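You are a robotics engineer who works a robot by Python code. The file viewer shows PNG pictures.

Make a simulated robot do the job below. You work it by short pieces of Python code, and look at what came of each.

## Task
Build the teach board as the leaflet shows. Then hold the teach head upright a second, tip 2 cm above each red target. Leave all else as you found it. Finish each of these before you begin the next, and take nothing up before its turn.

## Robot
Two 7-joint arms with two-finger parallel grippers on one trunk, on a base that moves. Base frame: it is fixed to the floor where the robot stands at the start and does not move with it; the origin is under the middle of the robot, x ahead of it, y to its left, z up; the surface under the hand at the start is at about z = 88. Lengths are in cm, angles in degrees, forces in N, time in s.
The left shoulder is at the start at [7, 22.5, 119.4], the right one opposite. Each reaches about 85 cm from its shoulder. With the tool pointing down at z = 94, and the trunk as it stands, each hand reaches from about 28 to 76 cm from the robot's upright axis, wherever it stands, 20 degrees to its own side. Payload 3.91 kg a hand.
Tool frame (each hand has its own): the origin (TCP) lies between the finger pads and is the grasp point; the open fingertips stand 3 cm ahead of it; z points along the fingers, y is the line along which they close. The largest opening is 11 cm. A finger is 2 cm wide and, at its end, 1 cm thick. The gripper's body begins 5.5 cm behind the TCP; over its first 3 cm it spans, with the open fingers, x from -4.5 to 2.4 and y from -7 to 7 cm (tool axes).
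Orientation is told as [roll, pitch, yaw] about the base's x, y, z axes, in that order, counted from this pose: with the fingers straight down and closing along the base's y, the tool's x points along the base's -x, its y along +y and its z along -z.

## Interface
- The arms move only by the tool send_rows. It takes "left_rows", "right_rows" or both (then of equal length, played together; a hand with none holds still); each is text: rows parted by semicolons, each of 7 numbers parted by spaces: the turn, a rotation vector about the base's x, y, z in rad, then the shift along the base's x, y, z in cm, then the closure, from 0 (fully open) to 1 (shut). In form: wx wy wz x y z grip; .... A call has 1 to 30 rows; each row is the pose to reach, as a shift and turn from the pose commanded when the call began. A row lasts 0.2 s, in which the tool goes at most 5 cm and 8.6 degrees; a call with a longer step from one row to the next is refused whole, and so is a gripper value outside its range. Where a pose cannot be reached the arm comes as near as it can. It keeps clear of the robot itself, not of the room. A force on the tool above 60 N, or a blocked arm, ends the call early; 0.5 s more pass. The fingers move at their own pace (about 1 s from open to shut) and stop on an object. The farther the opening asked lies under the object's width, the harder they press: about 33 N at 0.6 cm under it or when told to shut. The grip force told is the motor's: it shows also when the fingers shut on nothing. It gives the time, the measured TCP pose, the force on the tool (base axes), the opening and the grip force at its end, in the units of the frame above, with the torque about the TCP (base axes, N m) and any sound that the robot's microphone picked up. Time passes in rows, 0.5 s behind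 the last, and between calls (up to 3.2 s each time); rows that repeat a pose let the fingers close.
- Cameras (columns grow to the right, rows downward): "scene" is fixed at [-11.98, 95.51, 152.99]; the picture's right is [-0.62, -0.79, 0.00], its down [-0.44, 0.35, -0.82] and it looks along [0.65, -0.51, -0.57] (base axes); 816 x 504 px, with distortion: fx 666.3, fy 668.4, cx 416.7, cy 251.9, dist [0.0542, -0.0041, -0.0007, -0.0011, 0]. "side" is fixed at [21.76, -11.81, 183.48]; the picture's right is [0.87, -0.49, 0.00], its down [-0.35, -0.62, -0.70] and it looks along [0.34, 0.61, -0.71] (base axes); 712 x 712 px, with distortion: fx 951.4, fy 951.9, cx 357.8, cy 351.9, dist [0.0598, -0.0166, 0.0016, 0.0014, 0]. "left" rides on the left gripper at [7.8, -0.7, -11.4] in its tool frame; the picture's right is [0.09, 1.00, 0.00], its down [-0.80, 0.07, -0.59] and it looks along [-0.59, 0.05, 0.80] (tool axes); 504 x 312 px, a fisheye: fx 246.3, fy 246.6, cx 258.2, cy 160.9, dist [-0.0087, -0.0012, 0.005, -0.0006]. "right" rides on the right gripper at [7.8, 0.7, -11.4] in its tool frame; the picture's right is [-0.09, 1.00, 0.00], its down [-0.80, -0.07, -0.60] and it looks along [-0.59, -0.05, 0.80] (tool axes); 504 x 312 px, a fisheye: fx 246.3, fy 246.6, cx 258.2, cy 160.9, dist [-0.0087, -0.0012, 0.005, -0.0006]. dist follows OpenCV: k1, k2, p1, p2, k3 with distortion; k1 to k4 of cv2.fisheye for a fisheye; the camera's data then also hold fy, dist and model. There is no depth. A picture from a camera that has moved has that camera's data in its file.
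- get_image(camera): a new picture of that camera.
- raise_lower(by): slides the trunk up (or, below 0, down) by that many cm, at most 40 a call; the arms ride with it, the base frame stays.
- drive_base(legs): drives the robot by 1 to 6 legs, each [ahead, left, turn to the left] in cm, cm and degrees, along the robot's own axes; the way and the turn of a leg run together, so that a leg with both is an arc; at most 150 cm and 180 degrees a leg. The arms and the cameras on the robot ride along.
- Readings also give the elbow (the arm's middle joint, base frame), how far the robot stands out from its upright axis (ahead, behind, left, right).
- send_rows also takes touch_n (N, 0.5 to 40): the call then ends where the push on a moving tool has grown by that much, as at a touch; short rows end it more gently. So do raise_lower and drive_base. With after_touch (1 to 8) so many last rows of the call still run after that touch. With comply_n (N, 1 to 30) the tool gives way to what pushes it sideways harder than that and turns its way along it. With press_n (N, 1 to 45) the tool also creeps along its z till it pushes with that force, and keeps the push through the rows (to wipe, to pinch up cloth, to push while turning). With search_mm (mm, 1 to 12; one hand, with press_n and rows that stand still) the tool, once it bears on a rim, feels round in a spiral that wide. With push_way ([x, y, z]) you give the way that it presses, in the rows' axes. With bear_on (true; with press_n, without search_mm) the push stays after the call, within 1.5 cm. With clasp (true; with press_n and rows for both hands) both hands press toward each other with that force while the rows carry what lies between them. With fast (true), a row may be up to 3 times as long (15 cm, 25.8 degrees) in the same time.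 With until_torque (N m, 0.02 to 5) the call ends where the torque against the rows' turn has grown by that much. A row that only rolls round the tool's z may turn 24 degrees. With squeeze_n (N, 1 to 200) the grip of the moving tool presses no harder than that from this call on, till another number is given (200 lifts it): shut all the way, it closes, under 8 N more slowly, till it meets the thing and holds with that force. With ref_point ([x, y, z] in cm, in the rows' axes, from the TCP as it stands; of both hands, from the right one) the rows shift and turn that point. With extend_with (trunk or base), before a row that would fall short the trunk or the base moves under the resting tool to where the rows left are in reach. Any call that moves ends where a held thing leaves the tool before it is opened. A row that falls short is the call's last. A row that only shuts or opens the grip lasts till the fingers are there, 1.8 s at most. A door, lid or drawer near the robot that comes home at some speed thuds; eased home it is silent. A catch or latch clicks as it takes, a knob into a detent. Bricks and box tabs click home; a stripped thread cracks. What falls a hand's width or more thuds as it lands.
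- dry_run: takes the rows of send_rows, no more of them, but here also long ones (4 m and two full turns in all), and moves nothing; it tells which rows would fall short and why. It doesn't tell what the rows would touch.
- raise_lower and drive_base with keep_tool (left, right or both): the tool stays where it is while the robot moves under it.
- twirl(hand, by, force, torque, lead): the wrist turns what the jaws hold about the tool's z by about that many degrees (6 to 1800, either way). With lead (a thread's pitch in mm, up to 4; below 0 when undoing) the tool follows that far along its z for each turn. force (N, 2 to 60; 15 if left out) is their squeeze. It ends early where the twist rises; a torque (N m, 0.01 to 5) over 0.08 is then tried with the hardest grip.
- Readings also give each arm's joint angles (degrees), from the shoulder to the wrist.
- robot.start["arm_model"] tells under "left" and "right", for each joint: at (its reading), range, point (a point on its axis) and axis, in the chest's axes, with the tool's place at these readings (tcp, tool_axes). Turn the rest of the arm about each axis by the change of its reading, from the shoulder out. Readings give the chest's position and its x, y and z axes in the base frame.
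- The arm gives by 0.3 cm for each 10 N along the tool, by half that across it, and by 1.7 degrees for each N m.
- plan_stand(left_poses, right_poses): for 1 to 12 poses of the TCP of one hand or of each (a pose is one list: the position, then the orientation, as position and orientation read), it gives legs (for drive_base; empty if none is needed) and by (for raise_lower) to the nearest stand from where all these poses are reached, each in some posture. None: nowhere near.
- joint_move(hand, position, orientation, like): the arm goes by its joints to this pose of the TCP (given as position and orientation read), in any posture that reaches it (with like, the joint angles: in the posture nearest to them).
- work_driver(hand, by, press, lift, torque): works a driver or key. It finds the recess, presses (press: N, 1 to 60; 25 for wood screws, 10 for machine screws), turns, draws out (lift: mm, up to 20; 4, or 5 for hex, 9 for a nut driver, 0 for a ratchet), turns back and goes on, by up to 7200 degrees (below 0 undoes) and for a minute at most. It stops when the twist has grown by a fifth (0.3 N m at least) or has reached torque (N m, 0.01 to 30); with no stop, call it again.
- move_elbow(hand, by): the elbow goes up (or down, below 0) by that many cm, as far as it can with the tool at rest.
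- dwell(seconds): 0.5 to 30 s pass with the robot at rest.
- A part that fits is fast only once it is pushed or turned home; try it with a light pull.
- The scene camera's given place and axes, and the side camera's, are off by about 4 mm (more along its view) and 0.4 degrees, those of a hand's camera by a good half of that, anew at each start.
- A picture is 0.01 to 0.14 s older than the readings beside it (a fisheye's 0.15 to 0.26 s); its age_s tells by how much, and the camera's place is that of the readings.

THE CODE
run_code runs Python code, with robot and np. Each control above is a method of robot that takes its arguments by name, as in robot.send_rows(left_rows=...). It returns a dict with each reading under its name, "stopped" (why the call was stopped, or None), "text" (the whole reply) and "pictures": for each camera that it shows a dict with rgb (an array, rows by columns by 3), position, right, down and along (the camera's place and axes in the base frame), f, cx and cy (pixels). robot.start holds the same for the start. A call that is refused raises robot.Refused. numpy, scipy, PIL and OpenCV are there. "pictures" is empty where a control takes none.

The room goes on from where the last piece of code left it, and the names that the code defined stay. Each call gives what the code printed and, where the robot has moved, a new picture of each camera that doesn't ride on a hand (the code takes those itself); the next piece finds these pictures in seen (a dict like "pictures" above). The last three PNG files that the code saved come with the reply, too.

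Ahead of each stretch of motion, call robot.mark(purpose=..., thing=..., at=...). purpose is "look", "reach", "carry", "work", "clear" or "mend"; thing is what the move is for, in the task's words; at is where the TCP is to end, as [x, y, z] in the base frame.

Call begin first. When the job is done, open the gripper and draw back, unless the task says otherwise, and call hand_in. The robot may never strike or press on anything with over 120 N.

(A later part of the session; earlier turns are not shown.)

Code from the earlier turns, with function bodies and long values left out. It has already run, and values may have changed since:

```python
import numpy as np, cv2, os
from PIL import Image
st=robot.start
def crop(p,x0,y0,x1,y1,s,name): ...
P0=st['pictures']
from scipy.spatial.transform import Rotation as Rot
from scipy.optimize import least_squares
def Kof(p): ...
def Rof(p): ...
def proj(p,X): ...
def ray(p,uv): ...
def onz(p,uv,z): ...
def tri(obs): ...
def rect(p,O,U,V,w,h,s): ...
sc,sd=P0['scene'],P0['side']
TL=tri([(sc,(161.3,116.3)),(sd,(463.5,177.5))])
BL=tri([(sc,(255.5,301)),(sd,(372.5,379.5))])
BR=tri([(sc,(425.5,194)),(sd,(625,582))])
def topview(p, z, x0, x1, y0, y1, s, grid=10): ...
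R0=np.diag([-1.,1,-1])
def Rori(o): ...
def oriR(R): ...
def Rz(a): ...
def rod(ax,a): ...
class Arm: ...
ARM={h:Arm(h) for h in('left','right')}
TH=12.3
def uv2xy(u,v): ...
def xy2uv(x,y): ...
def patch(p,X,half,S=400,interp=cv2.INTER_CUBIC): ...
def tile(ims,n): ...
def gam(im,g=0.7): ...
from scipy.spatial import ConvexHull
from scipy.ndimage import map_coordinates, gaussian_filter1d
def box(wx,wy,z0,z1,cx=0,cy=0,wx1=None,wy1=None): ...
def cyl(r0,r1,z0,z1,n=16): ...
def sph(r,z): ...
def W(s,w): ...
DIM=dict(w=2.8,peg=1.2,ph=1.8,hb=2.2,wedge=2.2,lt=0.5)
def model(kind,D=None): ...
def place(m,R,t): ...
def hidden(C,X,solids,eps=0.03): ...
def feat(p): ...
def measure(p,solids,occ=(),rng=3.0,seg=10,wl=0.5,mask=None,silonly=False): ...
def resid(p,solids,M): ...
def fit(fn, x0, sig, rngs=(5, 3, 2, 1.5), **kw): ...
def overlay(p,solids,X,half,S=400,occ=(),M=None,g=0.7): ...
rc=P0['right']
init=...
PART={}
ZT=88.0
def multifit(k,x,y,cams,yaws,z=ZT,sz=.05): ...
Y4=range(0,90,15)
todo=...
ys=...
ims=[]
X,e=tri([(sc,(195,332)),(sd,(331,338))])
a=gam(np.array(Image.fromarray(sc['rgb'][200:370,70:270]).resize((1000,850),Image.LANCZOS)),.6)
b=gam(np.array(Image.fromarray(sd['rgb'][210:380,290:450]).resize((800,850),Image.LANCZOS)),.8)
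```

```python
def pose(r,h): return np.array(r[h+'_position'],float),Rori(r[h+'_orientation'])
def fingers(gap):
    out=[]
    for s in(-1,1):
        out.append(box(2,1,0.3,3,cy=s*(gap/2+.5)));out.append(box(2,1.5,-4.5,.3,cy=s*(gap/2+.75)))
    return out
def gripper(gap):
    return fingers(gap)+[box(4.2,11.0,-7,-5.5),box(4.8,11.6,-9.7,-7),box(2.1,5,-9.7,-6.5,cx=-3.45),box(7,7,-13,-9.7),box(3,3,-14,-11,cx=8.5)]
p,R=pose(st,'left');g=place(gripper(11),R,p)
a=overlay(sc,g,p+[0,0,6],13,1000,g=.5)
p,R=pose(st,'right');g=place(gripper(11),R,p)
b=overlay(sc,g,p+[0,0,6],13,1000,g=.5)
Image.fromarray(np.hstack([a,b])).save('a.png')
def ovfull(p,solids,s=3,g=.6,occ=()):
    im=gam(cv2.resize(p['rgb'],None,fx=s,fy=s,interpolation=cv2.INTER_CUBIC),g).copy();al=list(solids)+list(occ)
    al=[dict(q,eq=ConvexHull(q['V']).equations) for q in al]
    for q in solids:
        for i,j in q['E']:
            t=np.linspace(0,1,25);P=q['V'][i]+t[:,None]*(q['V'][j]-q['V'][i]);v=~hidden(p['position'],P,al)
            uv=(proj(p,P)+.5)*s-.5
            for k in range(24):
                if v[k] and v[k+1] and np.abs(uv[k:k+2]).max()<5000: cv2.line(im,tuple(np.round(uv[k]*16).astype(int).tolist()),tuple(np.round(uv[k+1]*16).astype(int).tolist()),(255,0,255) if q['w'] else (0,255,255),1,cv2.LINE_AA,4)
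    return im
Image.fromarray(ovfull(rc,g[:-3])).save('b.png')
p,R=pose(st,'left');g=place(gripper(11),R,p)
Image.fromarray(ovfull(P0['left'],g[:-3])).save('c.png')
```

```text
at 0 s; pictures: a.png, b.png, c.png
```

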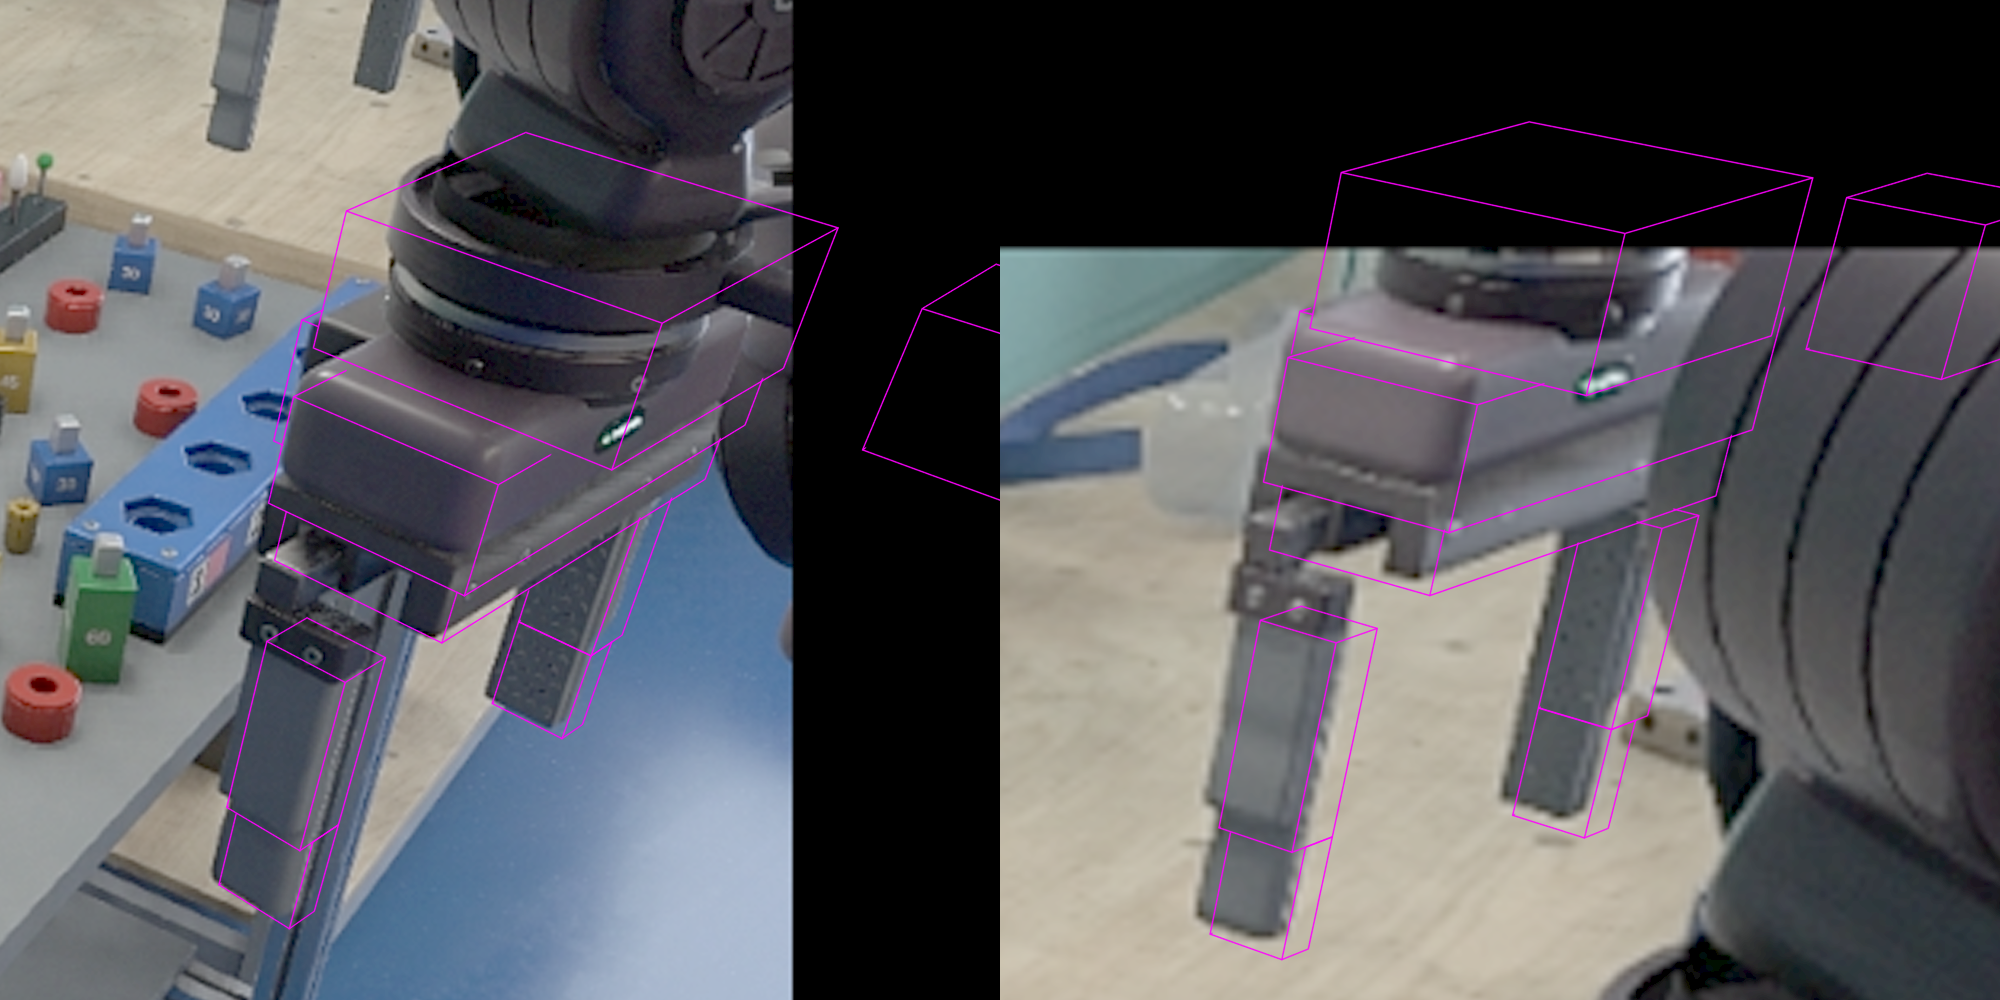

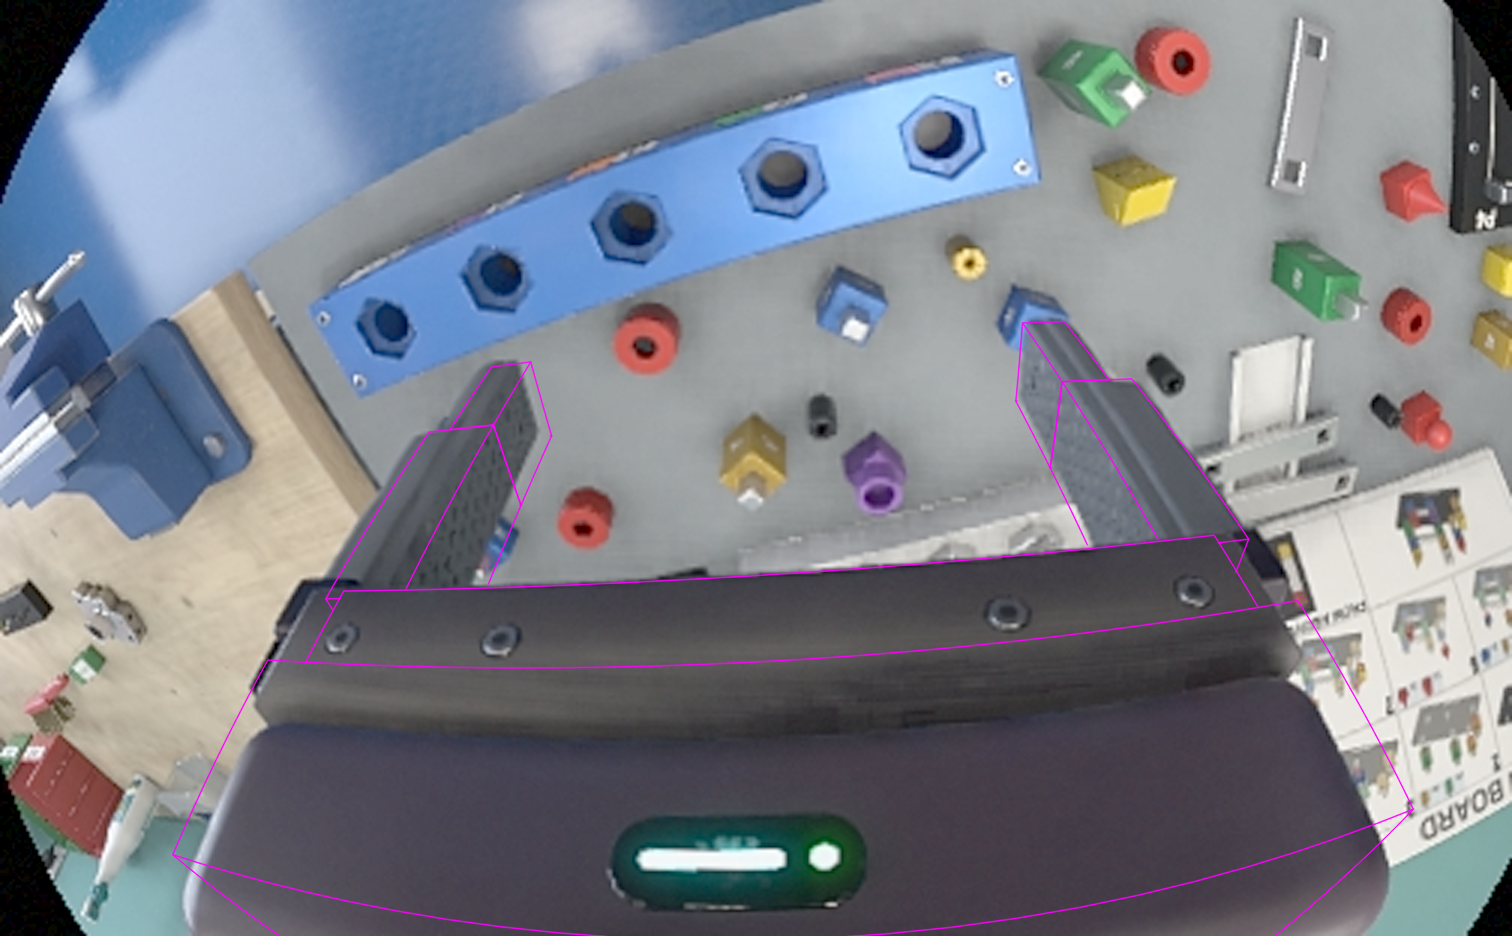

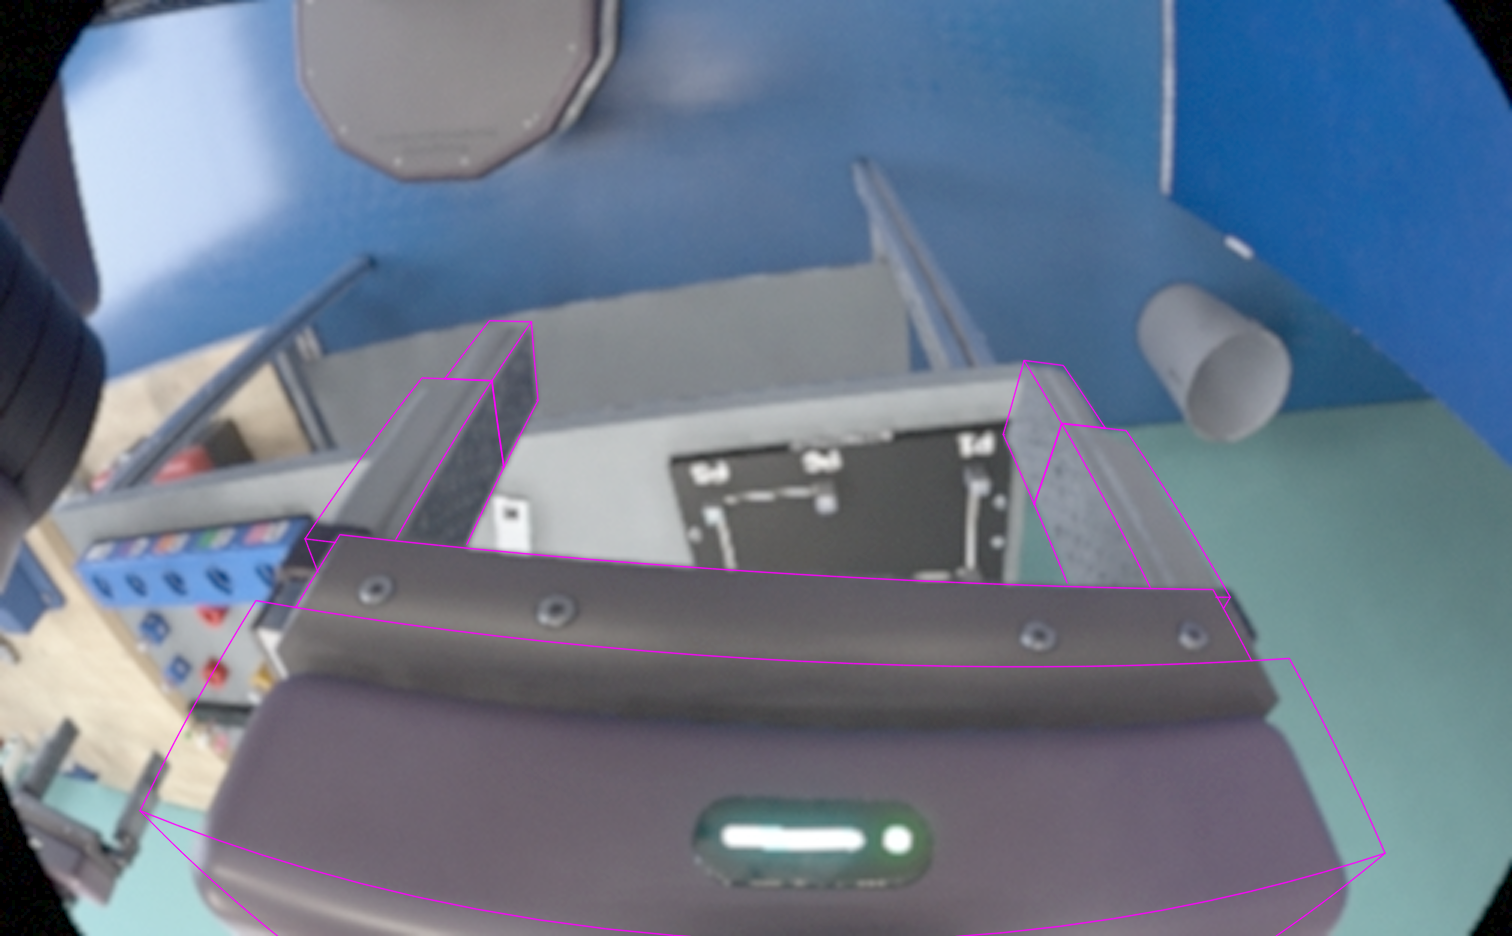

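```python
import time,matplotlib
matplotlib.use('Agg');import matplotlib.pyplot as plt
t0=time.time()
A=ARM['right'];Af=Arm('right');Af.rng[6]=[-1e4,1e4]
xs=np.arange(10,76,4);ys=np.arange(-80,45,4)
fig,ax=plt.subplots(2,2,figsize=(18,11))
for a,zz in zip(ax.ravel(),(-27,-12,-20,-37)):
    Mg=np.full((len(xs),len(ys)),np.nan);J7=Mg.copy()
    for i,x in enumerate(xs):
        for j,y in enumerate(ys):
            if np.hypot(x-6.7,y+22.7)>67: continue
            az=np.degrees(np.arctan2(y+22.7,x-6.7))
            q,e=Af.ik(np.array([x,y,zz]),R0,[140,10,-170+max(az,0)+30,80,-30,60,-150],it=30,margin=1,center=.15)
            if e<.1:
                Mg[i,j]=np.minimum(q-Af.rng[:,0],Af.rng[:,1]-q)[:6].min();J7[i,j]=q[6]
    m=a.pcolormesh(ys,xs,Mg,vmin=0,vmax=30,shading='nearest');a.invert_xaxis();a.set_aspect(1);a.set_title(str(zz));plt.colorbar(m)
    for i in range(0,len(xs),2):
        for j in range(0,len(ys),2):
            if not np.isnan(J7[i,j]):a.text(ys[j],xs[i],'%d'%J7[i,j],fontsize=7,color='r',ha='center')
plt.tight_layout();plt.savefig('a.png',dpi=90);print(time.time()-t0)
```

```text
Traceback (most recent call last):
  File "code12", line 2, in <module>
    import time,matplotlib
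ModuleNotFoundError: No module named 'matplotlib'
at 0 s; pictures: none, as the robot has not moved
```

```python
import time
t0=time.time()
Af=Arm('right');Af.rng[6]=[-1e4,1e4]
xs=np.arange(74,9,-6);ys=np.arange(40,-81,-6)
for zz in (-27,-12):
    print(zz,'  '+' '.join('%8d'%y for y in ys))
    for x in xs:
        row=[]
        for y in ys:
            s='       .'
            if np.hypot(x-6.7,y+22.7)<67:
                az=np.degrees(np.arctan2(y+22.7,x-6.7))
                q,e=Af.ik(np.array([x,y,zz]),R0,[140,10,-140+max(az,0),80,-30,60,-150],it=30,margin=1,center=.15)
                if e<.1: s='%3d/%4d'%(np.minimum(q-Af.rng[:,0],Af.rng[:,1]-q)[:6].min(),q[6])
            row.append(s)
        print('%3d'%x,'  '+' '.join(row))
print(time.time()-t0)
```

```text
-27         40       34       28       22       16       10        4       -2       -8      -14      -20      -26      -32      -38      -44      -50      -56      -62      -68      -74      -80
 74          .        .        .        .        .        .        .        .        .        .        .        .        .        .        .        .        .        .        .        .        .
 68          .        .        .        .        .        .        .        .        .        .        .        .        .        .        .        .        .        .        .        .        .
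 62          .        .        .        .        .        .        .  11/-214  15/-218  14/-223  13/-229  11/-237  10/-245   9/-255   8/-265        .        .        .        .        .        .
 56          .        .        .        .        .        .  12/-200  19/-202  18/-206  16/-212  14/-219  12/-227  10/-237   9/-246   7/-257   6/-268   7/-281        .        .        .        .
 50          .        .        .        .        .   8/-188  19/-189  21/-191  20/-196  17/-203  14/-212  11/-221   8/-231   6/-241   5/-252   4/-263   4/-275   4/-289        .        .        .
 44          .        .        .        .   1/-181  12/-177  22/-178  22/-182  21/-187  17/-195  13/-204   9/-215   6/-226   3/-238   1/-249   1/-261   1/-272   1/-285   2/-300        .        .
 38          .        .        .        .   3/-169  14/-167  24/-168  23/-172  21/-178  18/-187  12/-198   6/-210   2/-223   1/-235        .        .        .        .   1/-296   2/-306        .
 32          .        .        .        .   3/-158  14/-156  24/-158  20/-161  13/-168   8/-178   6/-190   3/-205   1/-220        .        .   3/-258   3/-270   1/-282        .   1/-310        .
 26          .        .        .        .   1/-148  11/-146  20/-146  11/-149   3/-156        .        .        .        .        .        .   8/-260   8/-271   8/-282   5/-294        .        .
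 20          .        .        .        .        .   7/-135  14/-134   3/-136        .        .        .        .        .        .   5/-254  14/-265  13/-275  12/-285   9/-296   4/-309  12/-317
 14          .        .        .        .        .   1/-124   8/-121        .        .        .        .        .        .        .   1/-265   8/-274  12/-283  13/-291  11/-300   8/-311   2/-329
-12         40       34       28       22       16       10        4       -2       -8      -14      -20      -26      -32      -38      -44      -50      -56      -62      -68      -74      -80
 74          .        .        .        .        .        .        .        .        .        .        .        .        .        .        .        .        .        .        .        .        .
 68          .        .        .        .        .        .        .        .        .        .        .        .        .        .        .        .        .        .        .        .        .
 62          .        .        .        .        .        .        .   1/-217   5/-219   8/-226   7/-233   4/-242   1/-251        .        .        .        .        .        .        .        .
 56          .        .        .        .        .        .   9/-196  15/-202  14/-208  11/-214   8/-222   5/-231   2/-240   1/-250   1/-260        .        .        .        .        .        .
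 50          .        .        .        .        .   6/-185  18/-188  19/-192  16/-198  12/-205   8/-214   4/-223   1/-233   1/-243        .        .        .        .        .        .        .
 44          .        .        .        .   1/-175  13/-176  21/-179  19/-183  16/-189  12/-196   6/-206   1/-217   1/-227        .        .        .        .        .        .        .        .
 38          .        .        .        .   5/-166  17/-167  21/-169  19/-173  16/-179  11/-188   4/-199   1/-210        .        .        .        .        .        .        .        .        .
 32          .        .        .        .   8/-156  19/-156  22/-158  19/-162  13/-169   8/-178   2/-191   1/-205        .        .        .        .        .        .        .        .        .
 26          .        .        .        .   9/-146  20/-146  20/-147  10/-150   2/-156        .        .        .        .        .        .        .        .        .        .        .        .
 20          .        .        .        .   8/-136  18/-134  13/-134   3/-136        .        .        .        .        .        .        .        .        .        .        .        .        .
 14          .        .        .        .   5/-125  15/-123   9/-121        .        .        .        .        .        .        .        .        .        .        .        .        .        .
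9.66987681388855
at 0 s; pictures: none, as the robot has not moved
```

```python
A=ARM['right'];_,_,PZ,AZ=A.fk(np.zeros(7),True);tz,RZ0=A.fk(np.zeros(7))
print(np.round(AZ,3),np.round(RZ0,3))
def build_map(fam,N=1500000,reps=10,seed=0):
    rng=np.random.default_rng(seed);Mg=np.full((70,80,40),-1.);
    for rep in range(reps):
        q=rng.uniform(A.rng[:4,0],A.rng[:4,1],(N,4))
        if fam=='up': q[:,2]=rng.uniform(-147,-40,N)
        else: q[:,2]=rng.uniform(-70,90,N)
        R=Rot.identity(N);t=np.zeros((N,3))
        for i in range(4):
            Ri=Rot.from_rotvec(np.radians(q[:,i:i+1])*AZ[i]);t=R.apply(PZ[i]-Ri.apply(PZ[i]))+t;R=R*Ri
        d=R.inv().apply([0,0,-1.])
        # d = Rx(-q5) Ry(-q6) (0,0,-1) = (sin q6, -cos q6 sin q5, -cos q6 cos q5)
        q5=np.arctan(d[:,1]/d[:,2]);q6=np.arctan2(d[:,0],-d[:,2]/np.cos(q5))
        R5=Rot.from_rotvec(q5[:,None]*AZ[4]);w=R.apply(PZ[4]+R5.apply(PZ[5]-PZ[4]))+t
        Q=np.c_[q,np.degrees(q5),np.degrees(q6)];m=np.minimum(Q-A.rng[:6,0],A.rng[:6,1]-Q).min(1)
        el=(R.apply(PZ[3])+t)
        ok=(m>0)&(el[:,2]>w[:,2]-2)
        if fam=='up': ok&=Q[:,5]>0
        ix=np.round((w[ok]-[0,0,19]-[-50,-100,-70])/2).astype(int);m=m[ok]
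        g=(ix>=0).all(1)&(ix<Mg.shape).all(1);np.maximum.at(Mg,tuple(ix[g].T),m[g])
    return Mg
t0=time.time();MU=build_map('up',reps=6);print(time.time()-t0)
def mg(p,M=None):
    M=MU if M is None else M
    ix=np.round((np.array(p)-[-50,-100,-70])/2).astype(int)
    return M[tuple(ix)] if (ix>=0).all() and (ix<M.shape).all() else -1
for zz in(-38,-28,-14):
    ys=np.arange(28,-90,-4);print('%4d'%zz,' '.join('%3d'%y for y in ys))
    for x in range(72,-9,-4): print('%4d'%x,' '.join(('%3d'%mg([x,y,zz]) if mg([x,y,zz])>=0 else '  .') for y in ys))
```

```text
68   .   .   .   .   .   .   .   .   .   .   .   .   .   .   .   .   .   .   .   .   .   .   .   .   .   .   .   .   .   .
  64   .   .   .   .   .   .   .   .   3  14  18  19  18  19  20  19  18  14   .   .   .   .   .   .   .   .   .   .   .   .
  60   .   .   .   .   .   .   3  12  17  21  21  20  20  21  21  21  21  19  19  17   4   .   .   .   .   .   .   .   .   .
  56   .   .   .   .   .   3  14  19  22  22  22  22  22  21  20  22  20  21  21  21  19  15   .   .   .   .   .   .   .   .
  52   .   .   .   .   2  11  17  23  23  23  22  23  22  21  22  22  22  22  22  20  21  21  19   1   .   .   .   .   .   .
  48   .   .   .   .   7  15  20  24  24  24  23  23  22  22  21  22  22  20  21  21  20  21  21  19   3   .   .   .   .   .
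  44   .   .   .   4  10  17  21  24  24  24  23  22  23  19  17  19  19  21  19  20  20  20  21  21  20   2   .   .   .   .
  40   .   .   .   3  12  18  23  25  23  23  17  13   8   6   .   3   7   8  18  19  19  20  19  21  20  19   0   .   .   .
  36   .   .   .   5  11  18  23  24  19  17  12   1   .   .   .   .   .   .   .   .  17  18  18  19  20  21  13   .   .   .
  32   .   .   .   2  10  15  21  22  11   4   .   .   .   .   .   .   .   .   .   .  28  30  25  23  20  21  21   4   .   .
  28   .   .   .   .   8  13  18  19  10   .   .   .   .   .   .   .   .   .   .  32  38  39  39  39  33  22  22  16   .   .
  24   .   .   .   .   2   9  11   6   .   .   .   .   .   .   .   .   .   .  19  26  33  38  39  39  41  43  24  23   6   .
  20   .   .   .   .   0   0   3   .   .   .   .   .   .   .   .   .   .   .   .  21  29  34  36  37  40  44  45  26  12   .
  16   .   .   .   .   .   .   .   .   .   .   .   .   .   .   .   .   .   .   .  18  25  29  30  34  36  42  46  47  18   .
  12   .   .   .   .   .   .   .   .   .   .   .   .   .   .   .   .   .   .   .  15  23  25  26  28  33  38  43  48  35   .
   8   .   .   .   .   .   .   .   .   .   .   .   .   .   .   .   .   .   .   .   .  20  22  24  27  31  35  41  48  39   .
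   4   .   .   .   .   .   .   .   .   .   .   .   .   .   .   .   .   .   .   .  14  22  23  25  28  30  35  41  48  40   .
   0   .   .   .   .   .   .   .   .   .   .   .   .   .   .   .   .   .   .   .  16  23  26  27  30  34  37  44  45  20   .
  -4   .   .   .   .   .   .   .   .   .   .   .   .   .   .   .   .   .   .   .  18  26  30  32  35  38  41  41  29  14   .
  -8   .   .   .   .   .   .   .   .   .   .   .   .   .   .   .   .   .   .  13  23  29  34  36  38  40  39  28  14  11   .
 -28  28  24  20  16  12   8   4   0  -4  -8 -12 -16 -20 -24 -28 -32 -36 -40 -44 -48 -52 -56 -60 -64 -68 -72 -76 -80 -84 -88
  72   .   .   .   .   .   .   .   .   .   .   .   .   .   .   .   .   .   .   .   .   .   .   .   .   .   .   .   .   .   .
  68   .   .   .   .   .   .   .   .   .   .   .   1   4   4   .   .   .   .   .   .   .   .   .   .   .   .   .   .   .   .
  64   .   .   .   .   .   .   .   4  12  15  15  17  15  15  14  15  12   9   9   .   .   .   .   .   .   .   .   .   .   .
  60   .   .   .   .   .   .   7  15  18  18  18  17  17  14  16  14  15  13  12  11   8   .   .   .   .   .   .   .   .   .
  56   .   .   .   .   .   7  13  20  19  20  20  19  18  17  16  14  15  14  14  14  13  10   .   .   .   .   .   .   .   .
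  52   .   .   .   .   5  13  18  22  21  22  20  19  19  18  16  16  13  13  13  12  10  12  11   6   .   .   .   .   .   .
  48   .   .   .   1   8  16  21  21  23  22  20  19  19  17  16  13  13  12  11  11  11  10  11  10   1   .   .   .   .   .
  44   .   .   .   4  10  16  22  25  24  22  21  19  17  17  15  13  12  10  10   9   7   7   9   8   9   0   .   .   .   .
  40   .   .   .   6  12  19  24  26  23  23  22  18  18  16  14  12   9   8   5   3   3   4   5   6   8   8   .   .   .   .
  36   .   .   .   7  12  19  24  26  25  21  19  17  16  15  12   8   5   4   0   1   2   1   2   8  10  16   7   .   .   .
  32   .   .   0   6  13  19  24  24  19  16  13  10   9   9  10   5   .   5  10  11  18  24  17  18  17  20  22   4   .   .
  28   .   .   .   5  12  17  23  19  14   9   5   2   0   0   1   .   6  13  18  24  28  28  29  30  32  33  27  23   .   .
  24   .   .   .   3  10  16  19  14   9   3   .   .   .   .   .   .   1   7  12  19  23  26  26  28  31  32  35  34  18   .
  20   .   .   .   1   6  12  16   9   4   .   .   .   .   .   .   .   .   2   8  15  20  22  23  27  27  31  35  39  32   .
  16   .   .   .   .   2   8  12   6   .   .   .   .   .   .   .   .   .   .   4  12  15  18  20  22  26  30  32  38  41   0
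  12   .   .   .   .   .   4   7   4   .   .   .   .   .   .   .   .   .   .   1   7   7  10  14  18  22  27  31  37  42  24
   8   .   .   .   .   .   .   1   3   .   .   .   .   .   .   .   .   .   .   .   .   1   4   9  13  18  23  28  36  41  26
   4   .   .   .   .   .   .   .   .   .   .   .   .   .   .   .   .   .   .   .   1   3   6  10  13  18  24  30  37  41  25
   0   .   .   .   .   .   .   .   .   .   .   .   .   .   .   .   .   .   .   1   8  10  12  15  18  23  28  33  36  40  20
  -4   .   .   .   .   .   .   .   .   .   .   .   .   .   .   .   .   .   .   4  12  16  18  20  22  26  30  32  33  35   .
  -8   .   .   .   .   .   .   .   .   .   .   .   .   .   .   .   .   .   3  10  16  22  23  24  26  29  30  26  32  21   .
 -14  28  24  20  16  12   8   4   0  -4  -8 -12 -16 -20 -24 -28 -32 -36 -40 -44 -48 -52 -56 -60 -64 -68 -72 -76 -80 -84 -88
  72   .   .   .   .   .   .   .   .   .   .   .   .   .   .   .   .   .   .   .   .   .   .   .   .   .   .   .   .   .   .
  68   .   .   .   .   .   .   .   .   .   .   .   .   .   .   .   .   .   .   .   .   .   .   .   .   .   .   .   .   .   .
  64   .   .   .   .   .   .   .   .   .   6   8   6   7   4   5   2   1   .   .   .   .   .   .   .   .   .   .   .   .   .
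  60   .   .   .   .   .   .   5  11  13  13  12   9  10   7   8   6   3   1   1   .   .   .   .   .   .   .   .   .   .   .
  56   .   .   .   .   .   4  12  16  16  15  15  13  13  12   9   7   6   4   3   0   .   .   .   .   .   .   .   .   .   .
  52   .   .   .   .   2  10  16  20  19  18  17  16  14  11   9   7   5   3   2   1   .   .   2   .   .   .   .   .   .   .
  48   .   .   .   .   7  14  20  22  21  17  19  16  13  12   9   5   4   2   0   .   .   .   .   5   8   .   .   .   .   .
  44   .   .   .   3  12  18  24  25  23  21  18  16  14  10   9   4   2   .   .   .   .   .   .   .   9  14   .   .   .   .
  40   .   .   .   7  13  21  26  28  21  21  20  17  14  11   7   2   .   .   .   .   .   .   .   .   4  14  17   .   .   .
  36   .   .   1   8  15  22  27  28  24  20  18  16  13  10   3   .   .   .   .   .   .   .   .   0   6  11  19  19   .   .
  32   .   .   2   9  16  22  27  23  17  14  10   7   7   6   3   .   .   .   .   .   .   .   1   5  10  13  19  25   .   .
  28   .   .   2   9  17  23  23  16  12   8   3   0   .   .   .   .   .   .   .   .   .   8  15  14  14  18  19  26  27   .
  24   .   .   2   8  16  23  19  11   6   1   .   .   .   .   .   .   .   .   .   9  10  12  13  14  16  17  22  26  30   .
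  20   .   .   2   8  15  21  14   8   1   .   .   .   .   .   .   .   .   .   6   7   7   9  11  12  14  18  22  26  31   .
  16   .   .   1   7  15  18  11   4   .   .   .   .   .   .   .   .   .   .   1   1   4   5   6   9  13  15  20  24  31  23
  12   .   .   0   7  13  16   9   2   .   .   .   .   .   .   .   .   .   .   .   .   0   1   4   5  10  15  19  26  32  25
   8   .   .   .   4  10  13   9   1   .   .   .   .   .   .   .   .   .   .   .   .   .   .   0   3   7  12  17  23  33  29
   4   .   .   .   2   7  12   8   1   .   .   .   .   .   .   .   .   .   .   .   .   .   .   0   5   8  12  17  25  33  27
   0   .   .   .   1   6  10   8   1   .   .   .   .   .   .   .   .   .   .   .   .   1   2   6   7  11  15  19  25  31  26
  -4   .   .   .   .   1   7  10   4   .   .   .   .   .   .   .   .   .   .   2   4   4   6   8  11  12  18  20  23  31  18
  -8   .   .   .   .   0   1   6   7   0   .   .   .   .   .   .   .   .   0   6   8   8   8  12  13  14  18  19  23  31   .
at 0 s; pictures: none, as the robot has not moved
```

```python
MD=build_map('down',reps=6)
for zz in(-50,-44,-38,-28):
    ys=np.arange(28,-90,-4);print('%4d'%zz,' '.join('%3d'%y for y in ys))
    for x in range(72,7,-4): print('%4d'%x,' '.join(('%3d'%mg([x,y,zz],MD) if mg([x,y,zz],MD)>=0 else '  .') for y in ys))
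```

```text
44   .   .   .   3   8  14  16  19  19  22  18  23  23  21  22  22  23  18  27  20  30  34  36  36  17   .   .   .   .   .
  40   .   .   .   5  11  15  10  18   1  18  23  23  23  21  19  21  21  22  23  23  25  27  35  37  36   2   .   .   .   .
  36   .   .   1   8  11  13  19  21  24  24  24  23  23  23  22  22  23  25  28  27  27  31  27  38  37  33   .   .   .   .
  32   .   .   4   9  12   1  22  21  24  23  12  26  14  18  23  26  28  29  33  35  34  33  33  32  35  36  17   .   .   .
  28   .   0   5   9  18  23  22  24  21  27  29  29  27  22  26  32  33  37  39  41  41  42  40  38  34  39  31   .   .   .
  24   .   1   5  10  22  23  23  23  27  29  29  26  25  24  26  28  31  34  38  43  48  51  50  47  41  38  35   8   .   .
  20   .   0   5   6  22   4  21  25  28  25  25  23  22  22  23  24  26  29  33  38  44  51  52  55  54  48  35  20   .   .
  16   .   .   .  18  19  22  21  28  28  25  22  21  19  18  19  20  23  26  30  36  42  46  48  50  56  56  41  25   .   .
  12   .   .   .   .   8  22   5  28  26  24  21  17  15  15  16  18  20  24  29  34  39  45  46  48  51  56  50  31   .   .
   8   .   .   .   1   2   6  22  11  12  19  19  15  14  14  15  16  19  22  26  32  38  41  40  38  43  45  47  31   .   .
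 -44  28  24  20  16  12   8   4   0  -4  -8 -12 -16 -20 -24 -28 -32 -36 -40 -44 -48 -52 -56 -60 -64 -68 -72 -76 -80 -84 -88
  72   .   .   .   .   .   .   .   .   .   .   .   .   .   .   .   .   .   .   .   .   .   .   .   .   .   .   .   .   .   .
  68   .   .   .   .   .   .   .   .   .   .   .  16  22  18  20   8   .   .   .   .   .   .   .   .   .   .   .   .   .   .
  64   .   .   .   .   .   .   .   7  13  17  21  23  23  30  30  33  32  31  25   .   .   .   .   .   .   .   .   .   .   .
  60   .   .   .   .   .   0   6  12  18  20  21  24  23  23  27  30  29  34  34  33  27   .   .   .   .   .   .   .   .   .
  56   .   .   .   .   .   5  11  14  17  16  18  20  19  21  20  21  21  23  22  31  32  29  14   .   .   .   .   .   .   .
  52   .   .   .   .   3   7  10  12  14  13  15  15  14  10  16  15  18  19  20  22  29  34  32  20   .   .   .   .   .   .
  48   .   .   .   0   4   6  12   9  14   9   1   2   2   6   4   7  12  14  19  19  19  21  30  33  29   .   .   .   .   .
  44   .   .   .   1   6   8  14   3   3   1   .   .   .   1   5   9   9  11  13  13  15  20  22  32  31  15   .   .   .   .
  40   .   .   .   3   4  11  13   0   .   .   .   .   0   5   7  11  10  15  16  18  18  18  22  17  34  31   .   .   .   .
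  36   .   .   1   4   7   6   .   .   .   .   .   .   0   6   7  12  18  19  21  21  23  23  20  20  26  34  24   .   .   .
  32   .   .   .   7   .   .   .   .   .   2   0   0  12   5  13  16  21  24  28  34  35  35  31  26  24  34  32   .   .   .
  28   .   .   2   .   .   .   .   .   .   2  19  19  18  18  18  22  25  30  33  38  43  45  45  43  36  27  33  23   .   .
  24   .   0   .   .   .   .   .   .   .  19  18  16  14  15  17  19  21  24  28  33  41  45  46  46  46  44  32  30   .   .
  20   .   .   2   .   .   .   .   .  19  16  14  12  10  12  12  14  15  19  23  29  36  40  41  45  48  50  38  32   .   .
  16   .   .   .   .   .   .   2   7  18  13   9   9   9   8   9   9  11  16  20  26  32  35  35  39  41  48  52  33  15   .
  12   .   .   4   .   .   .   .  15  17   9   8   8   6   5   7   6  10  14  19  24  30  32  34  34  38  43  51  43  20   .
   8   .   .   4   .   .   .   2  18  15  10   8   7   2   2   3   5   8  13  18  23  29  30  28  26  32  36  40  44  18   .
 -38  28  24  20  16  12   8   4   0  -4  -8 -12 -16 -20 -24 -28 -32 -36 -40 -44 -48 -52 -56 -60 -64 -68 -72 -76 -80 -84 -88
  72   .   .   .   .   .   .   .   .   .   .   .   .   .   .   .   .   .   .   .   .   .   .   .   .   .   .   .   .   .   .
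  68   .   .   .   .   .   .   .   .   8  13  16  22  24  24  27  25  22  13   .   .   .   .   .   .   .   .   .   .   .   .
  64   .   .   .   .   .   .   4   9  14  14  21  22  21  25  21  29  22  23  26  25   .   .   .   .   .   .   .   .   .   .
  60   .   .   .   .   .   0   7  12  11  14  14  16  15  13  15  15  17  21  25  29  23  20   .   .   .   .   .   .   .   .
  56   .   .   .   .   .   5   6   7  11   .   .   .   .   .   .   1   2   8  15  20  23  21  27  11   .   .   .   .   .   .
  52   .   .   .   .   1   2   3   .   .   .   .   .   .   .   .   .   .   2   1   5  15  19  27  27  10   .   .   .   .   .
  48   .   .   .   .   .   .   .   .   .   .   .   .   .   .   0   0   5   5   8   7   5   7  17  28  27  16   .   .   .   .
  44   .   .   .   .   .   .   .   .   .   .   .   .   .   1   2   7   9  10  14  14  11  10   6  19  27  25   .   .   .   .
  40   .   .   .   .   .   .   .   .   .   .   .   .   .   3   9  11  13  17  20  21  22  20  16   9  21  26  18   .   .   .
  36   .   .   .   .   .   .   .   .   .   .   .   .   2   6  10  15  22  25  30  35  34  36  33  26  15  23  28   7   .   .
  32   .   .   .   .   .   .   .   .   .   .   .   .   2   9  13  17  22  26  32  36  38  39  38  39  33  17  23  24   .   .
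  28   .   .   .   .   .   .   .   .   .   .   .   .   3   8  10  14  18  22  27  30  37  38  39  40  41  39  19  28   .   .
  24   .   .   .   .   .   .   .   .   .   .   .   .   5   4   7  10  12  16  21  26  32  37  39  40  41  44  38  25  18   .
  20   .   .   .   .   .   .   .   .   .   .   .   2   0   1   3   5   6  10  16  22  28  28  34  35  39  42  46  29  27   .
  16   .   .   .   .   .   .   .   .   .   5   1   .   .   .   .   1   4   7  12  17  21  23  25  29  30  37  45  47  27   .
  12   .   .   .   .   .   .   .   .   .   2   .   .   .   .   .   .   0   4  10  15  16  16  20  23  25  31  39  48  33   .
   8   .   .   .   .   .   .   .   .   .   2   .   .   .   .   .   .   0   4   9  14  12  14  13   7   5  13  15  35  37   .
 -28  28  24  20  16  12   8   4   0  -4  -8 -12 -16 -20 -24 -28 -32 -36 -40 -44 -48 -52 -56 -60 -64 -68 -72 -76 -80 -84 -88
  72   .   .   .   .   .   .   .   .   .   .   .   .   8   7  21   1   .   .   .   .   .   .   .   .   .   .   .   .   .   .
  68   .   .   .   .   .   .   .   5  11  13  18  20  17  18  12  20  18  19  21   1   .   .   .   .   .   .   .   .   .   .
  64   .   .   .   .   .   .   1   7   7  14   3   .   1   .   1   6   9  10  18  20  20   .   .   .   .   .   .   .   .   .
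  60   .   .   .   .   .   0   4   .   .   .   .   .   .   .   .   .   .   .   .   9  19  19  11   .   .   .   .   .   .   .
  56   .   .   .   .   .   0   .   .   .   .   .   .   .   .   .   3   6   4   6   5   4   9  18   5   .   .   .   .   .   .
  52   .   .   .   .   .   .   .   .   .   .   .   .   .   1   5   8  10  11  10  10  11  10  10  20  21   .   .   .   .   .
  48   .   .   .   .   .   .   .   .   .   .   .   .   1   7   9  12  14  18  18  19  20  17  15  11  20  21   .   .   .   .
  44   .   .   .   .   .   .   .   .   .   .   .   0   4  10  14  18  22  23  24  25  26  25  25  19  14  20  21   .   .   .
  40   .   .   .   .   .   .   .   .   .   .   .   5   8  15  19  20  25  26  26  27  27  28  28  28  24  17  13   8   .   .
  36   .   .   .   .   .   .   .   .   .   .   0   7  12  14  17  18  21  25  27  27  29  29  29  30  30  27  17  20   .   .
  32   .   .   .   .   .   .   .   .   .   .   1   7   8   8   9  11  15  18  23  27  29  29  31  30  31  32  29  20   0   .
  28   .   .   .   .   .   .   .   .   .   .   0   2   0   0   2   5   8  13  17  23  27  27  28  29  32  34  35  25  21   .
  24   .   .   .   .   .   .   .   .   .   .   .   .   .   .   .   .   2   7  12  18  24  25  27  29  28  32  36  37  20   .
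  20   .   .   .   .   .   .   .   .   .   .   .   .   .   .   .   .   .   1   7  12  17  20  21  25  29  32  35  39  34   .
  16   .   .   .   .   .   .   .   .   .   .   .   .   .   .   .   .   .   .   3   5   6   2   .   .   .  20  33  38  40   6
  12   .   .   .   .   .   .   .   .   .   .   .   .   .   .   .   .   .   .   .   .   .   .   .   .   .   .   .  31  41  25
   8   .   .   .   .   .   .   .   .   .   .   .   .   .   .   .   .   .   .   .   .   .   .   .   .   .  29  24  26  30  22
at 0 s; pictures: none, as the robot has not moved
```

```python
def U3(u,v,z): return np.r_[uv2xy(u,v),z]
def toU(X): return np.asarray(X)@Rz(-TH).T
def Rt(yaw,lean=0,side=0):
    # yaw in base frame; lean>0: the hand leans toward its camera side (tool +x); side>0: toward tool +y
    return Rz(yaw)@R0@rod(np.array([0,1.,0]),-np.radians(lean))@rod(np.array([1.,0,0]),np.radians(side))
def surf(solids,step=.5):
    P=[]
    for s in solids:
        V=s['V']
        if len(V)==8:
            n=[max(2,int(np.linalg.norm(V[k]-V[0])/step)+2) for k in(1,3,4)]
            g=np.stack(np.meshgrid(*[np.linspace(0,1,k) for k in n],indexing='ij'),-1).reshape(-1,3);g=g[((g==0)|(g==1)).any(1)]
            P.append(V[0]+g@np.array([V[1]-V[0],V[3]-V[0],V[4]-V[0]]))
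        else:
            n=len(V)//2
            for t in np.linspace(0,1,6):P.append(V[:n]*(1-t)+V[n:]*t)
    return np.vstack(P)
def gripper(gap):
    return fingers(gap)+[box(2.4,1.6,-5.5,-4.3,cy=s*(gap/2+.75)) for s in(-1,1)]+[box(4.5,11.4,-10.4,-5.5),box(2.3,5,-10.4,-6.5,cx=-3.4),cyl(3.7,3.7,-14,-10.4),box(4,4,-14.5,-10.2,cx=8.3),cyl(5.6,5.6,-23,-14.5)]
GP=surf(gripper(4.8))
def clear_back(P,head=(80.5,59.3),wall=101.4,lv=49.1):
    Q=toU(P);dw=wall-Q[:,0].max()
    dh=np.hypot(np.maximum(np.hypot(Q[:,0]-head[0],Q[:,1]-head[1])-1.95,0),np.maximum(Q[:,2]-105.5,0)).min()
    a=np.array([79.4,88.]);d=np.array([15,26.3]);L=np.linalg.norm(d);d/=L
    s=np.clip((Q[:,[0,2]]-a)@d,0,L);dl=np.hypot(np.linalg.norm(Q[:,[0,2]]-a-s[:,None]*d,axis=1),np.maximum(Q[:,1]-lv,0)).min()
    return np.round([dw,dh,dl],1)
C=U3(94.8,55.9,92.8)
for dy in(0,-8,-15):
  for lean in(0,5,10,15):
    R=Rt(-11.5+dy,lean);print(dy,lean,clear_back(GP@R.T+C),np.round(toU(C-19*R[:,2]),1))
for lean in(-10,-20,-30):
    R=Rt(-11.5+180,lean);print('rev',lean,clear_back(GP@R.T+C),np.round(toU(C-19*R[:,2]),1))
```

```text
0 0 [1.  2.3 1.2] [ 94.8  55.9 111.8]
0 5 [2.  1.1 1.9] [ 93.3  56.6 111.7]
0 10 [2.5 0.  2.4] [ 91.8  57.2 111.5]
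0 15 [3.1 0.  2.8] [ 90.3  57.9 111.2]
-8 0 [1.1 2.6 1.3] [ 94.8  55.9 111.8]
-8 5 [1.9 1.7 2.1] [ 93.4  56.8 111.7]
-8 10 [2.4 1.  2.8] [ 92.   57.6 111.5]
-8 15 [3.  0.7 3.3] [ 90.6  58.5 111.2]
-15 0 [1.  3.3 1.4] [ 94.8  55.9 111.8]
-15 5 [1.7 2.7 2.4] [ 93.5  56.9 111.7]
-15 10 [2.  2.4 3.1] [ 92.2  58.  111.5]
-15 15 [2.4 2.4 3.5] [ 91.   59.  111.2]
rev -10 [-1.9  5.   2.4] [ 91.8  57.2 111.5]
rev -20 [0.1 2.3 3.3] [ 88.9  58.5 110.7]
rev -30 [2.3 0.  3.2] [ 86.1  59.7 109.3]
at 0 s; pictures: none, as the robot has not moved
```

```python
def chest_of(u,v,hd,dz): return U3(u,v,119.26+dz)+Rz(hd+TH)@[.25,.16,0],Rz(hd+TH)
def segdist(P,a,b):
    d=b-a;t=np.clip((P-a)@d/(d@d),0,1);return np.linalg.norm(P-a-t[:,None]*d,axis=1)
CAMP=surf([box(4,4,-14.5,-10.2,cx=8.3)],1)
def ikw(ch,p,R,q0=(50,20,0,60,0,-70,0),h='right',center=.15):
    c,Rc=ch;A=ARM[h];q,e=A.ik(Rc.T@(p-c),Rc.T@R,q0,it=50,margin=1,center=center)
    pp,RR,P,_=A.fk(q,True);cam=CAMP@RR.T+pp
    dc=min(segdist(cam,P[3],P[4]).min(),segdist(cam,P[4],P[5]).min()+2)-4.5
    return q,e,P@Rc.T+c,dc
def rep(ch,n,p,R,q0=(50,20,0,60,0,-70,0)):
    q,e,P,dc=ikw(ch,p,R,q0);A=ARM['right']
    print('%-6s e%.2f'%(n,e),np.round(q).astype(int),'m',int(np.minimum(q-A.rng[:,0],A.rng[:,1]-q).min()),'elbow',np.round(toU(P[3])),'cam %.1f'%dc)
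    return q
PEG={'P1':(43,58.9),'P2':(53,58.9),'P3':(53,51.9),'P4':(53,39.9),'P5':(43,39.9),'P6':(43,47.9)}
for stand in [(8,54,60,12),(8,56,55,10),(8,52,70,14)]:
    ch=chest_of(*stand);print(stand,np.round(toU(ch[0]+ch[1]@[6.7,-22.7,0]),1))
    rep(ch,'oC',C,Rt(-19.5,5));rep(ch,'oC+',C+U3(-2,2,18),Rt(-19.5,5));rep(ch,'mid',U3(70,62,118),Rt(-19.5,5))
    rep(ch,'P2',U3(53,58.9,93.8),Rt(12.3,5));rep(ch,'P2+',U3(53,58.9,101),Rt(12.3,5))
for stand in [(8,25,38,20)]:
    ch=chest_of(*stand);print(stand,np.round(toU(ch[0]+ch[1]@[6.7,-22.7,0]),1))
    for n,p in PART.items():
        if n[-1]=='r' and n!='pur' or n=='oC':continue
        for z in(91.5,104):rep(ch,n,np.array([p['x']-.6,p['y'],z]),Rt(12))
    for n,p in PEG.items():
        for z in(93,110):rep(ch,n,U3(*p,z),Rt(12.3))
```

```text
(8, 54, 60, 12) [ 31.   48.7 131.3]
oC     e0.00 [ 51  46  27  16   2 -76  38] m 14 elbow [ 59.  52. 120.] cam 2.3
oC+    e0.00 [  48   45   22   50   18 -108   27] m 6 elbow [ 58.  52. 119.] cam -2.0
mid    e10.73 [   5   12   34  128    5 -114   50] m 1 elbow [ 39.  49. 102.] cam -0.5
P2     e0.00 [ -31    4   17  134   34 -105   15] m 9 elbow [ 26.  36. 105.] cam -2.0
P2+    e0.91 [ -21  -10   31  143    0 -114   28] m 1 elbow [ 23.  43. 103.] cam -2.6
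(8, 56, 55, 10) [ 30.5  48.8 129.3]
oC     e0.00 [ 55  42  22  17   3 -79  37] m 15 elbow [ 58.  52. 118.] cam 2.0
oC+    e0.00 [  55   42   15   47   18 -109   27] m 6 elbow [ 58.  53. 118.] cam -2.1
mid    e11.38 [   9   12   30  127    4 -114   50] m 1 elbow [ 40.  50. 101.] cam -0.5
P2     e0.00 [ -29    6   15  136   29 -108   17] m 6 elbow [ 26.  36. 102.] cam -2.4
P2+    e2.33 [ -20   -8   27  143    0 -114   27] m 1 elbow [ 23.  44. 101.] cam -2.7
(8, 52, 70, 14) [ 31.6  50.8 133.3]
oC     e0.00 [ 38  52  43  19   4 -75  34] m 16 elbow [ 59.  54. 120.] cam 2.2
oC+    e0.00 [  33   50   39   54   18 -108   25] m 7 elbow [ 58.  53. 119.] cam -2.1
mid    e10.00 [  -1   10   47  130    7 -114   47] m 1 elbow [ 38.  50. 104.] cam -0.8
P2     e0.00 [ -34   -2   24  133   45 -101    4] m 10 elbow [ 26.  37. 107.] cam -1.5
P2+    e0.00 [ -33    0   31  143   32 -113   15] m 1 elbow [ 27.  37. 107.] cam -3.2
(8, 25, 38, 20) [ 27.4  11.5 139.3]
gA     e0.00 [-14  -2  13 108  20 -95   5] m 20 elbow [ 23.   9. 110.] cam -0.6
gA     e0.41 [ -10   -3   19  125    0 -114   19] m 1 elbow [ 24.  10. 109.] cam -3.4
oA     e0.00 [ 24  -2  -5  66  19 -90  25] m 20 elbow [ 38.  21. 113.] cam 0.2
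oA     e0.00 [  27    2   -9   82   19 -109   28] m 5 elbow [ 40.  20. 113.] cam -2.1
yA     e0.00 [ 15  -2 -11  77  23 -93  27] m 21 elbow [ 34.  19. 111.] cam -0.1
yA     e0.00 [  19    3  -14   93   18 -113   34] m 2 elbow [ 37.  18. 112.] cam -2.0
cone   e0.00 [-12   4  -7 107  23 -95  23] m 19 elbow [ 25.   8. 110.] cam -0.6
cone   e0.46 [  -8    0    0  123    0 -114   38] m 1 elbow [ 25.  10. 109.] cam -1.7
ball   e0.00 [ 25   3   6  63  14 -89  17] m 25 elbow [ 40.  19. 113.] cam 0.1
ball   e0.00 [  27    7    3   80   15 -109   19] m 6 elbow [ 42.  18. 114.] cam -2.4
gB     e0.00 [-28 -22  29 124  73 -86 -69] m 1 elbow [ 12.  12. 114.] cam 2.7
gB     e0.85 [ -51   21   12  143   83 -114  -35] m 1 elbow [ 18. -10. 120.] cam -3.0
oB     e0.00 [  2   9  80  85  -8 -94 -34] m 20 elbow [ 33.   7. 110.] cam 0.0
oB     e0.00 [   3   13   78  100   -2 -113  -39] m 1 elbow [ 34.   6. 111.] cam -1.6
bA     e0.00 [-10 -11  52 109  12 -94 -27] m 11 elbow [ 22.  13. 110.] cam -0.3
bA     e0.39 [  -6   -9   56  126    0 -114  -18] m 1 elbow [ 24.  13. 109.] cam -3.5
bB     e0.00 [ -4 -11  74 107   5 -95 -41] m 11 elbow [ 24.  14. 110.] cam 0.4
bB     e0.47 [  -2   -8   76  123    0 -114  -38] m 1 elbow [ 26.  13. 109.] cam -1.7
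bC     e0.00 [ -6  31 101  55 -12 -86 -49] m 28 elbow [ 35.  -4. 115.] cam 1.8
bC     e0.00 [  -5   33  100   73   -4 -106  -57] m 9 elbow [ 36.  -4. 115.] cam 0.8
bD     e0.00 [ -4  55  94  16  -2 -71 -53] m 13 elbow [ 42. -10. 124.] cam 3.6
bD     e0.00 [ -3  47  96  50 -10 -97 -46] m 17 elbow [ 41.  -8. 120.] cam 0.5
yB     e0.00 [-25 -15  30 120  34 -91 -30] m 7 elbow [ 15.  10. 112.] cam 0.2
yB     e0.00 [ -31   -2   28  138   32 -113  -17] m 2 elbow [ 16.   3. 112.] cam -4.0
pur    e0.00 [  3   6  69  87  -6 -94 -25] m 20 elbow [ 32.   9. 110.] cam -0.4
pur    e0.00 [   4   11   68  102    0 -114  -29] m 1 elbow [ 34.   8. 110.] cam -2.5
V      e0.00 [ -4  -3  46 100   6 -95 -13] m 19 elbow [ 27.  11. 109.] cam -0.8
V      e0.47 [   0    0   47  115    0 -114   -9] m 1 elbow [ 29.  11. 109.] cam -4.1
LS     e0.00 [-31   0   0 121  27 -90  12] m 22 elbow [ 16.   3. 113.] cam 0.0
LS     e0.00 [ -29   10   -1  140   24 -112   22] m 3 elbow [ 21.  -0. 112.] cam -2.6
LM     e0.00 [  9   5  25  83   8 -94   5] m 21 elbow [ 35.  13. 110.] cam -0.5
LM     e0.00 [  12    9   23   98    8 -113    6] m 1 elbow [ 37.  12. 111.] cam -4.0
LL     e0.00 [ 19   9  23  69   6 -91   7] m 24 elbow [ 40.  14. 112.] cam -0.1
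LL     e0.00 [  22   12   21   85    7 -110    7] m 5 elbow [ 41.  14. 113.] cam -3.5
P1     e0.00 [ 20 -14 -35  67  21 -92  54] m 9 elbow [ 31.  25. 113.] cam 1.6
P1     e1.29 [  26  -13  -34   88   10 -114   65] m 1 elbow [ 34.  26. 114.] cam 1.1
P2     e0.00 [ 30 -14 -21  55  15 -88  48] m 9 elbow [ 35.  28. 115.] cam 1.6
P2     e0.00 [  38  -11  -28   74   22 -114   46] m 1 elbow [ 39.  29. 117.] cam -0.9
P3     e0.00 [ 19  -7 -23  73  25 -94  38] m 16 elbow [ 34.  22. 112.] cam 0.3
P3     e1.90 [  23   -6  -20   94    5 -114   54] m 1 elbow [ 35.  23. 113.] cam -0.0
P4     e0.00 [  2   3 -17  96  24 -98  31] m 17 elbow [ 30.  13. 109.] cam -0.6
P4     e3.71 [   2   -6   -4  119  -13 -114   54] m 1 elbow [ 28.  16. 110.] cam -0.0
P5     e0.00 [ -7   8 -31 107  25 -98  45] m 17 elbow [ 28.   8. 109.] cam 0.3
P5     e3.76 [  -9    2  -21  131   -4 -114   63] m 1 elbow [ 25.  10. 109.] cam 0.8
P6     e0.00 [  5   1 -36  93  26 -98  48] m 17 elbow [ 30.  15. 110.] cam 0.6
P6     e3.48 [   2   -9  -22  115  -17 -114   75] m 1 elbow [ 26.  18. 110.] cam 2.1
at 0 s; pictures: none, as the robot has not moved
```

```python
def rowtxt(p0,R0_,seq):
    out=[]
    for p,R,g in seq:
        w=Rot.from_matrix(R@R0_.T).as_rotvec();d=p-p0
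        out.append('%.5f %.5f %.5f %.3f %.3f %.3f %.4f'%(*w,*d,g))
    return '; '.join(out)
p0,Rr=pose(st,'right')
def dr(pts,h='right',r=None):
    p0,Rr=pose(r or st,h)
    return robot.dry_run(**{h+'_rows':rowtxt(p0,Rr,[(np.array(q[:3],float),Rt(q[3]),0) for q in pts])})
r=dr([(50,-10,95,-90),(52,-40,91,-150),(42,-62,91,-170),(27,-73,91,-180),(27,-73,82,-180)]);print(r)
```

```text
{'stopped': None, 'text': 'right hand would fall short: row 4 (row 4: joint 3, 5 at its end (1 is at the shoulder); short by 9.2 cm and 5.0 degrees; another posture of the arm reaches the last pose; with extend_with the robot looks for a place from which the rows are in reach)', 'right hand would fall short': 'row 4 (row 4: joint 3, 5 at its end (1 is at the shoulder); short by 9.2 cm and 5.0 degrees; another posture of the arm reaches the last pose; with extend_with the robot looks for a place from which the rows are in reach)', 'pictures': {}}
at 0 s; pictures: scene, side
```

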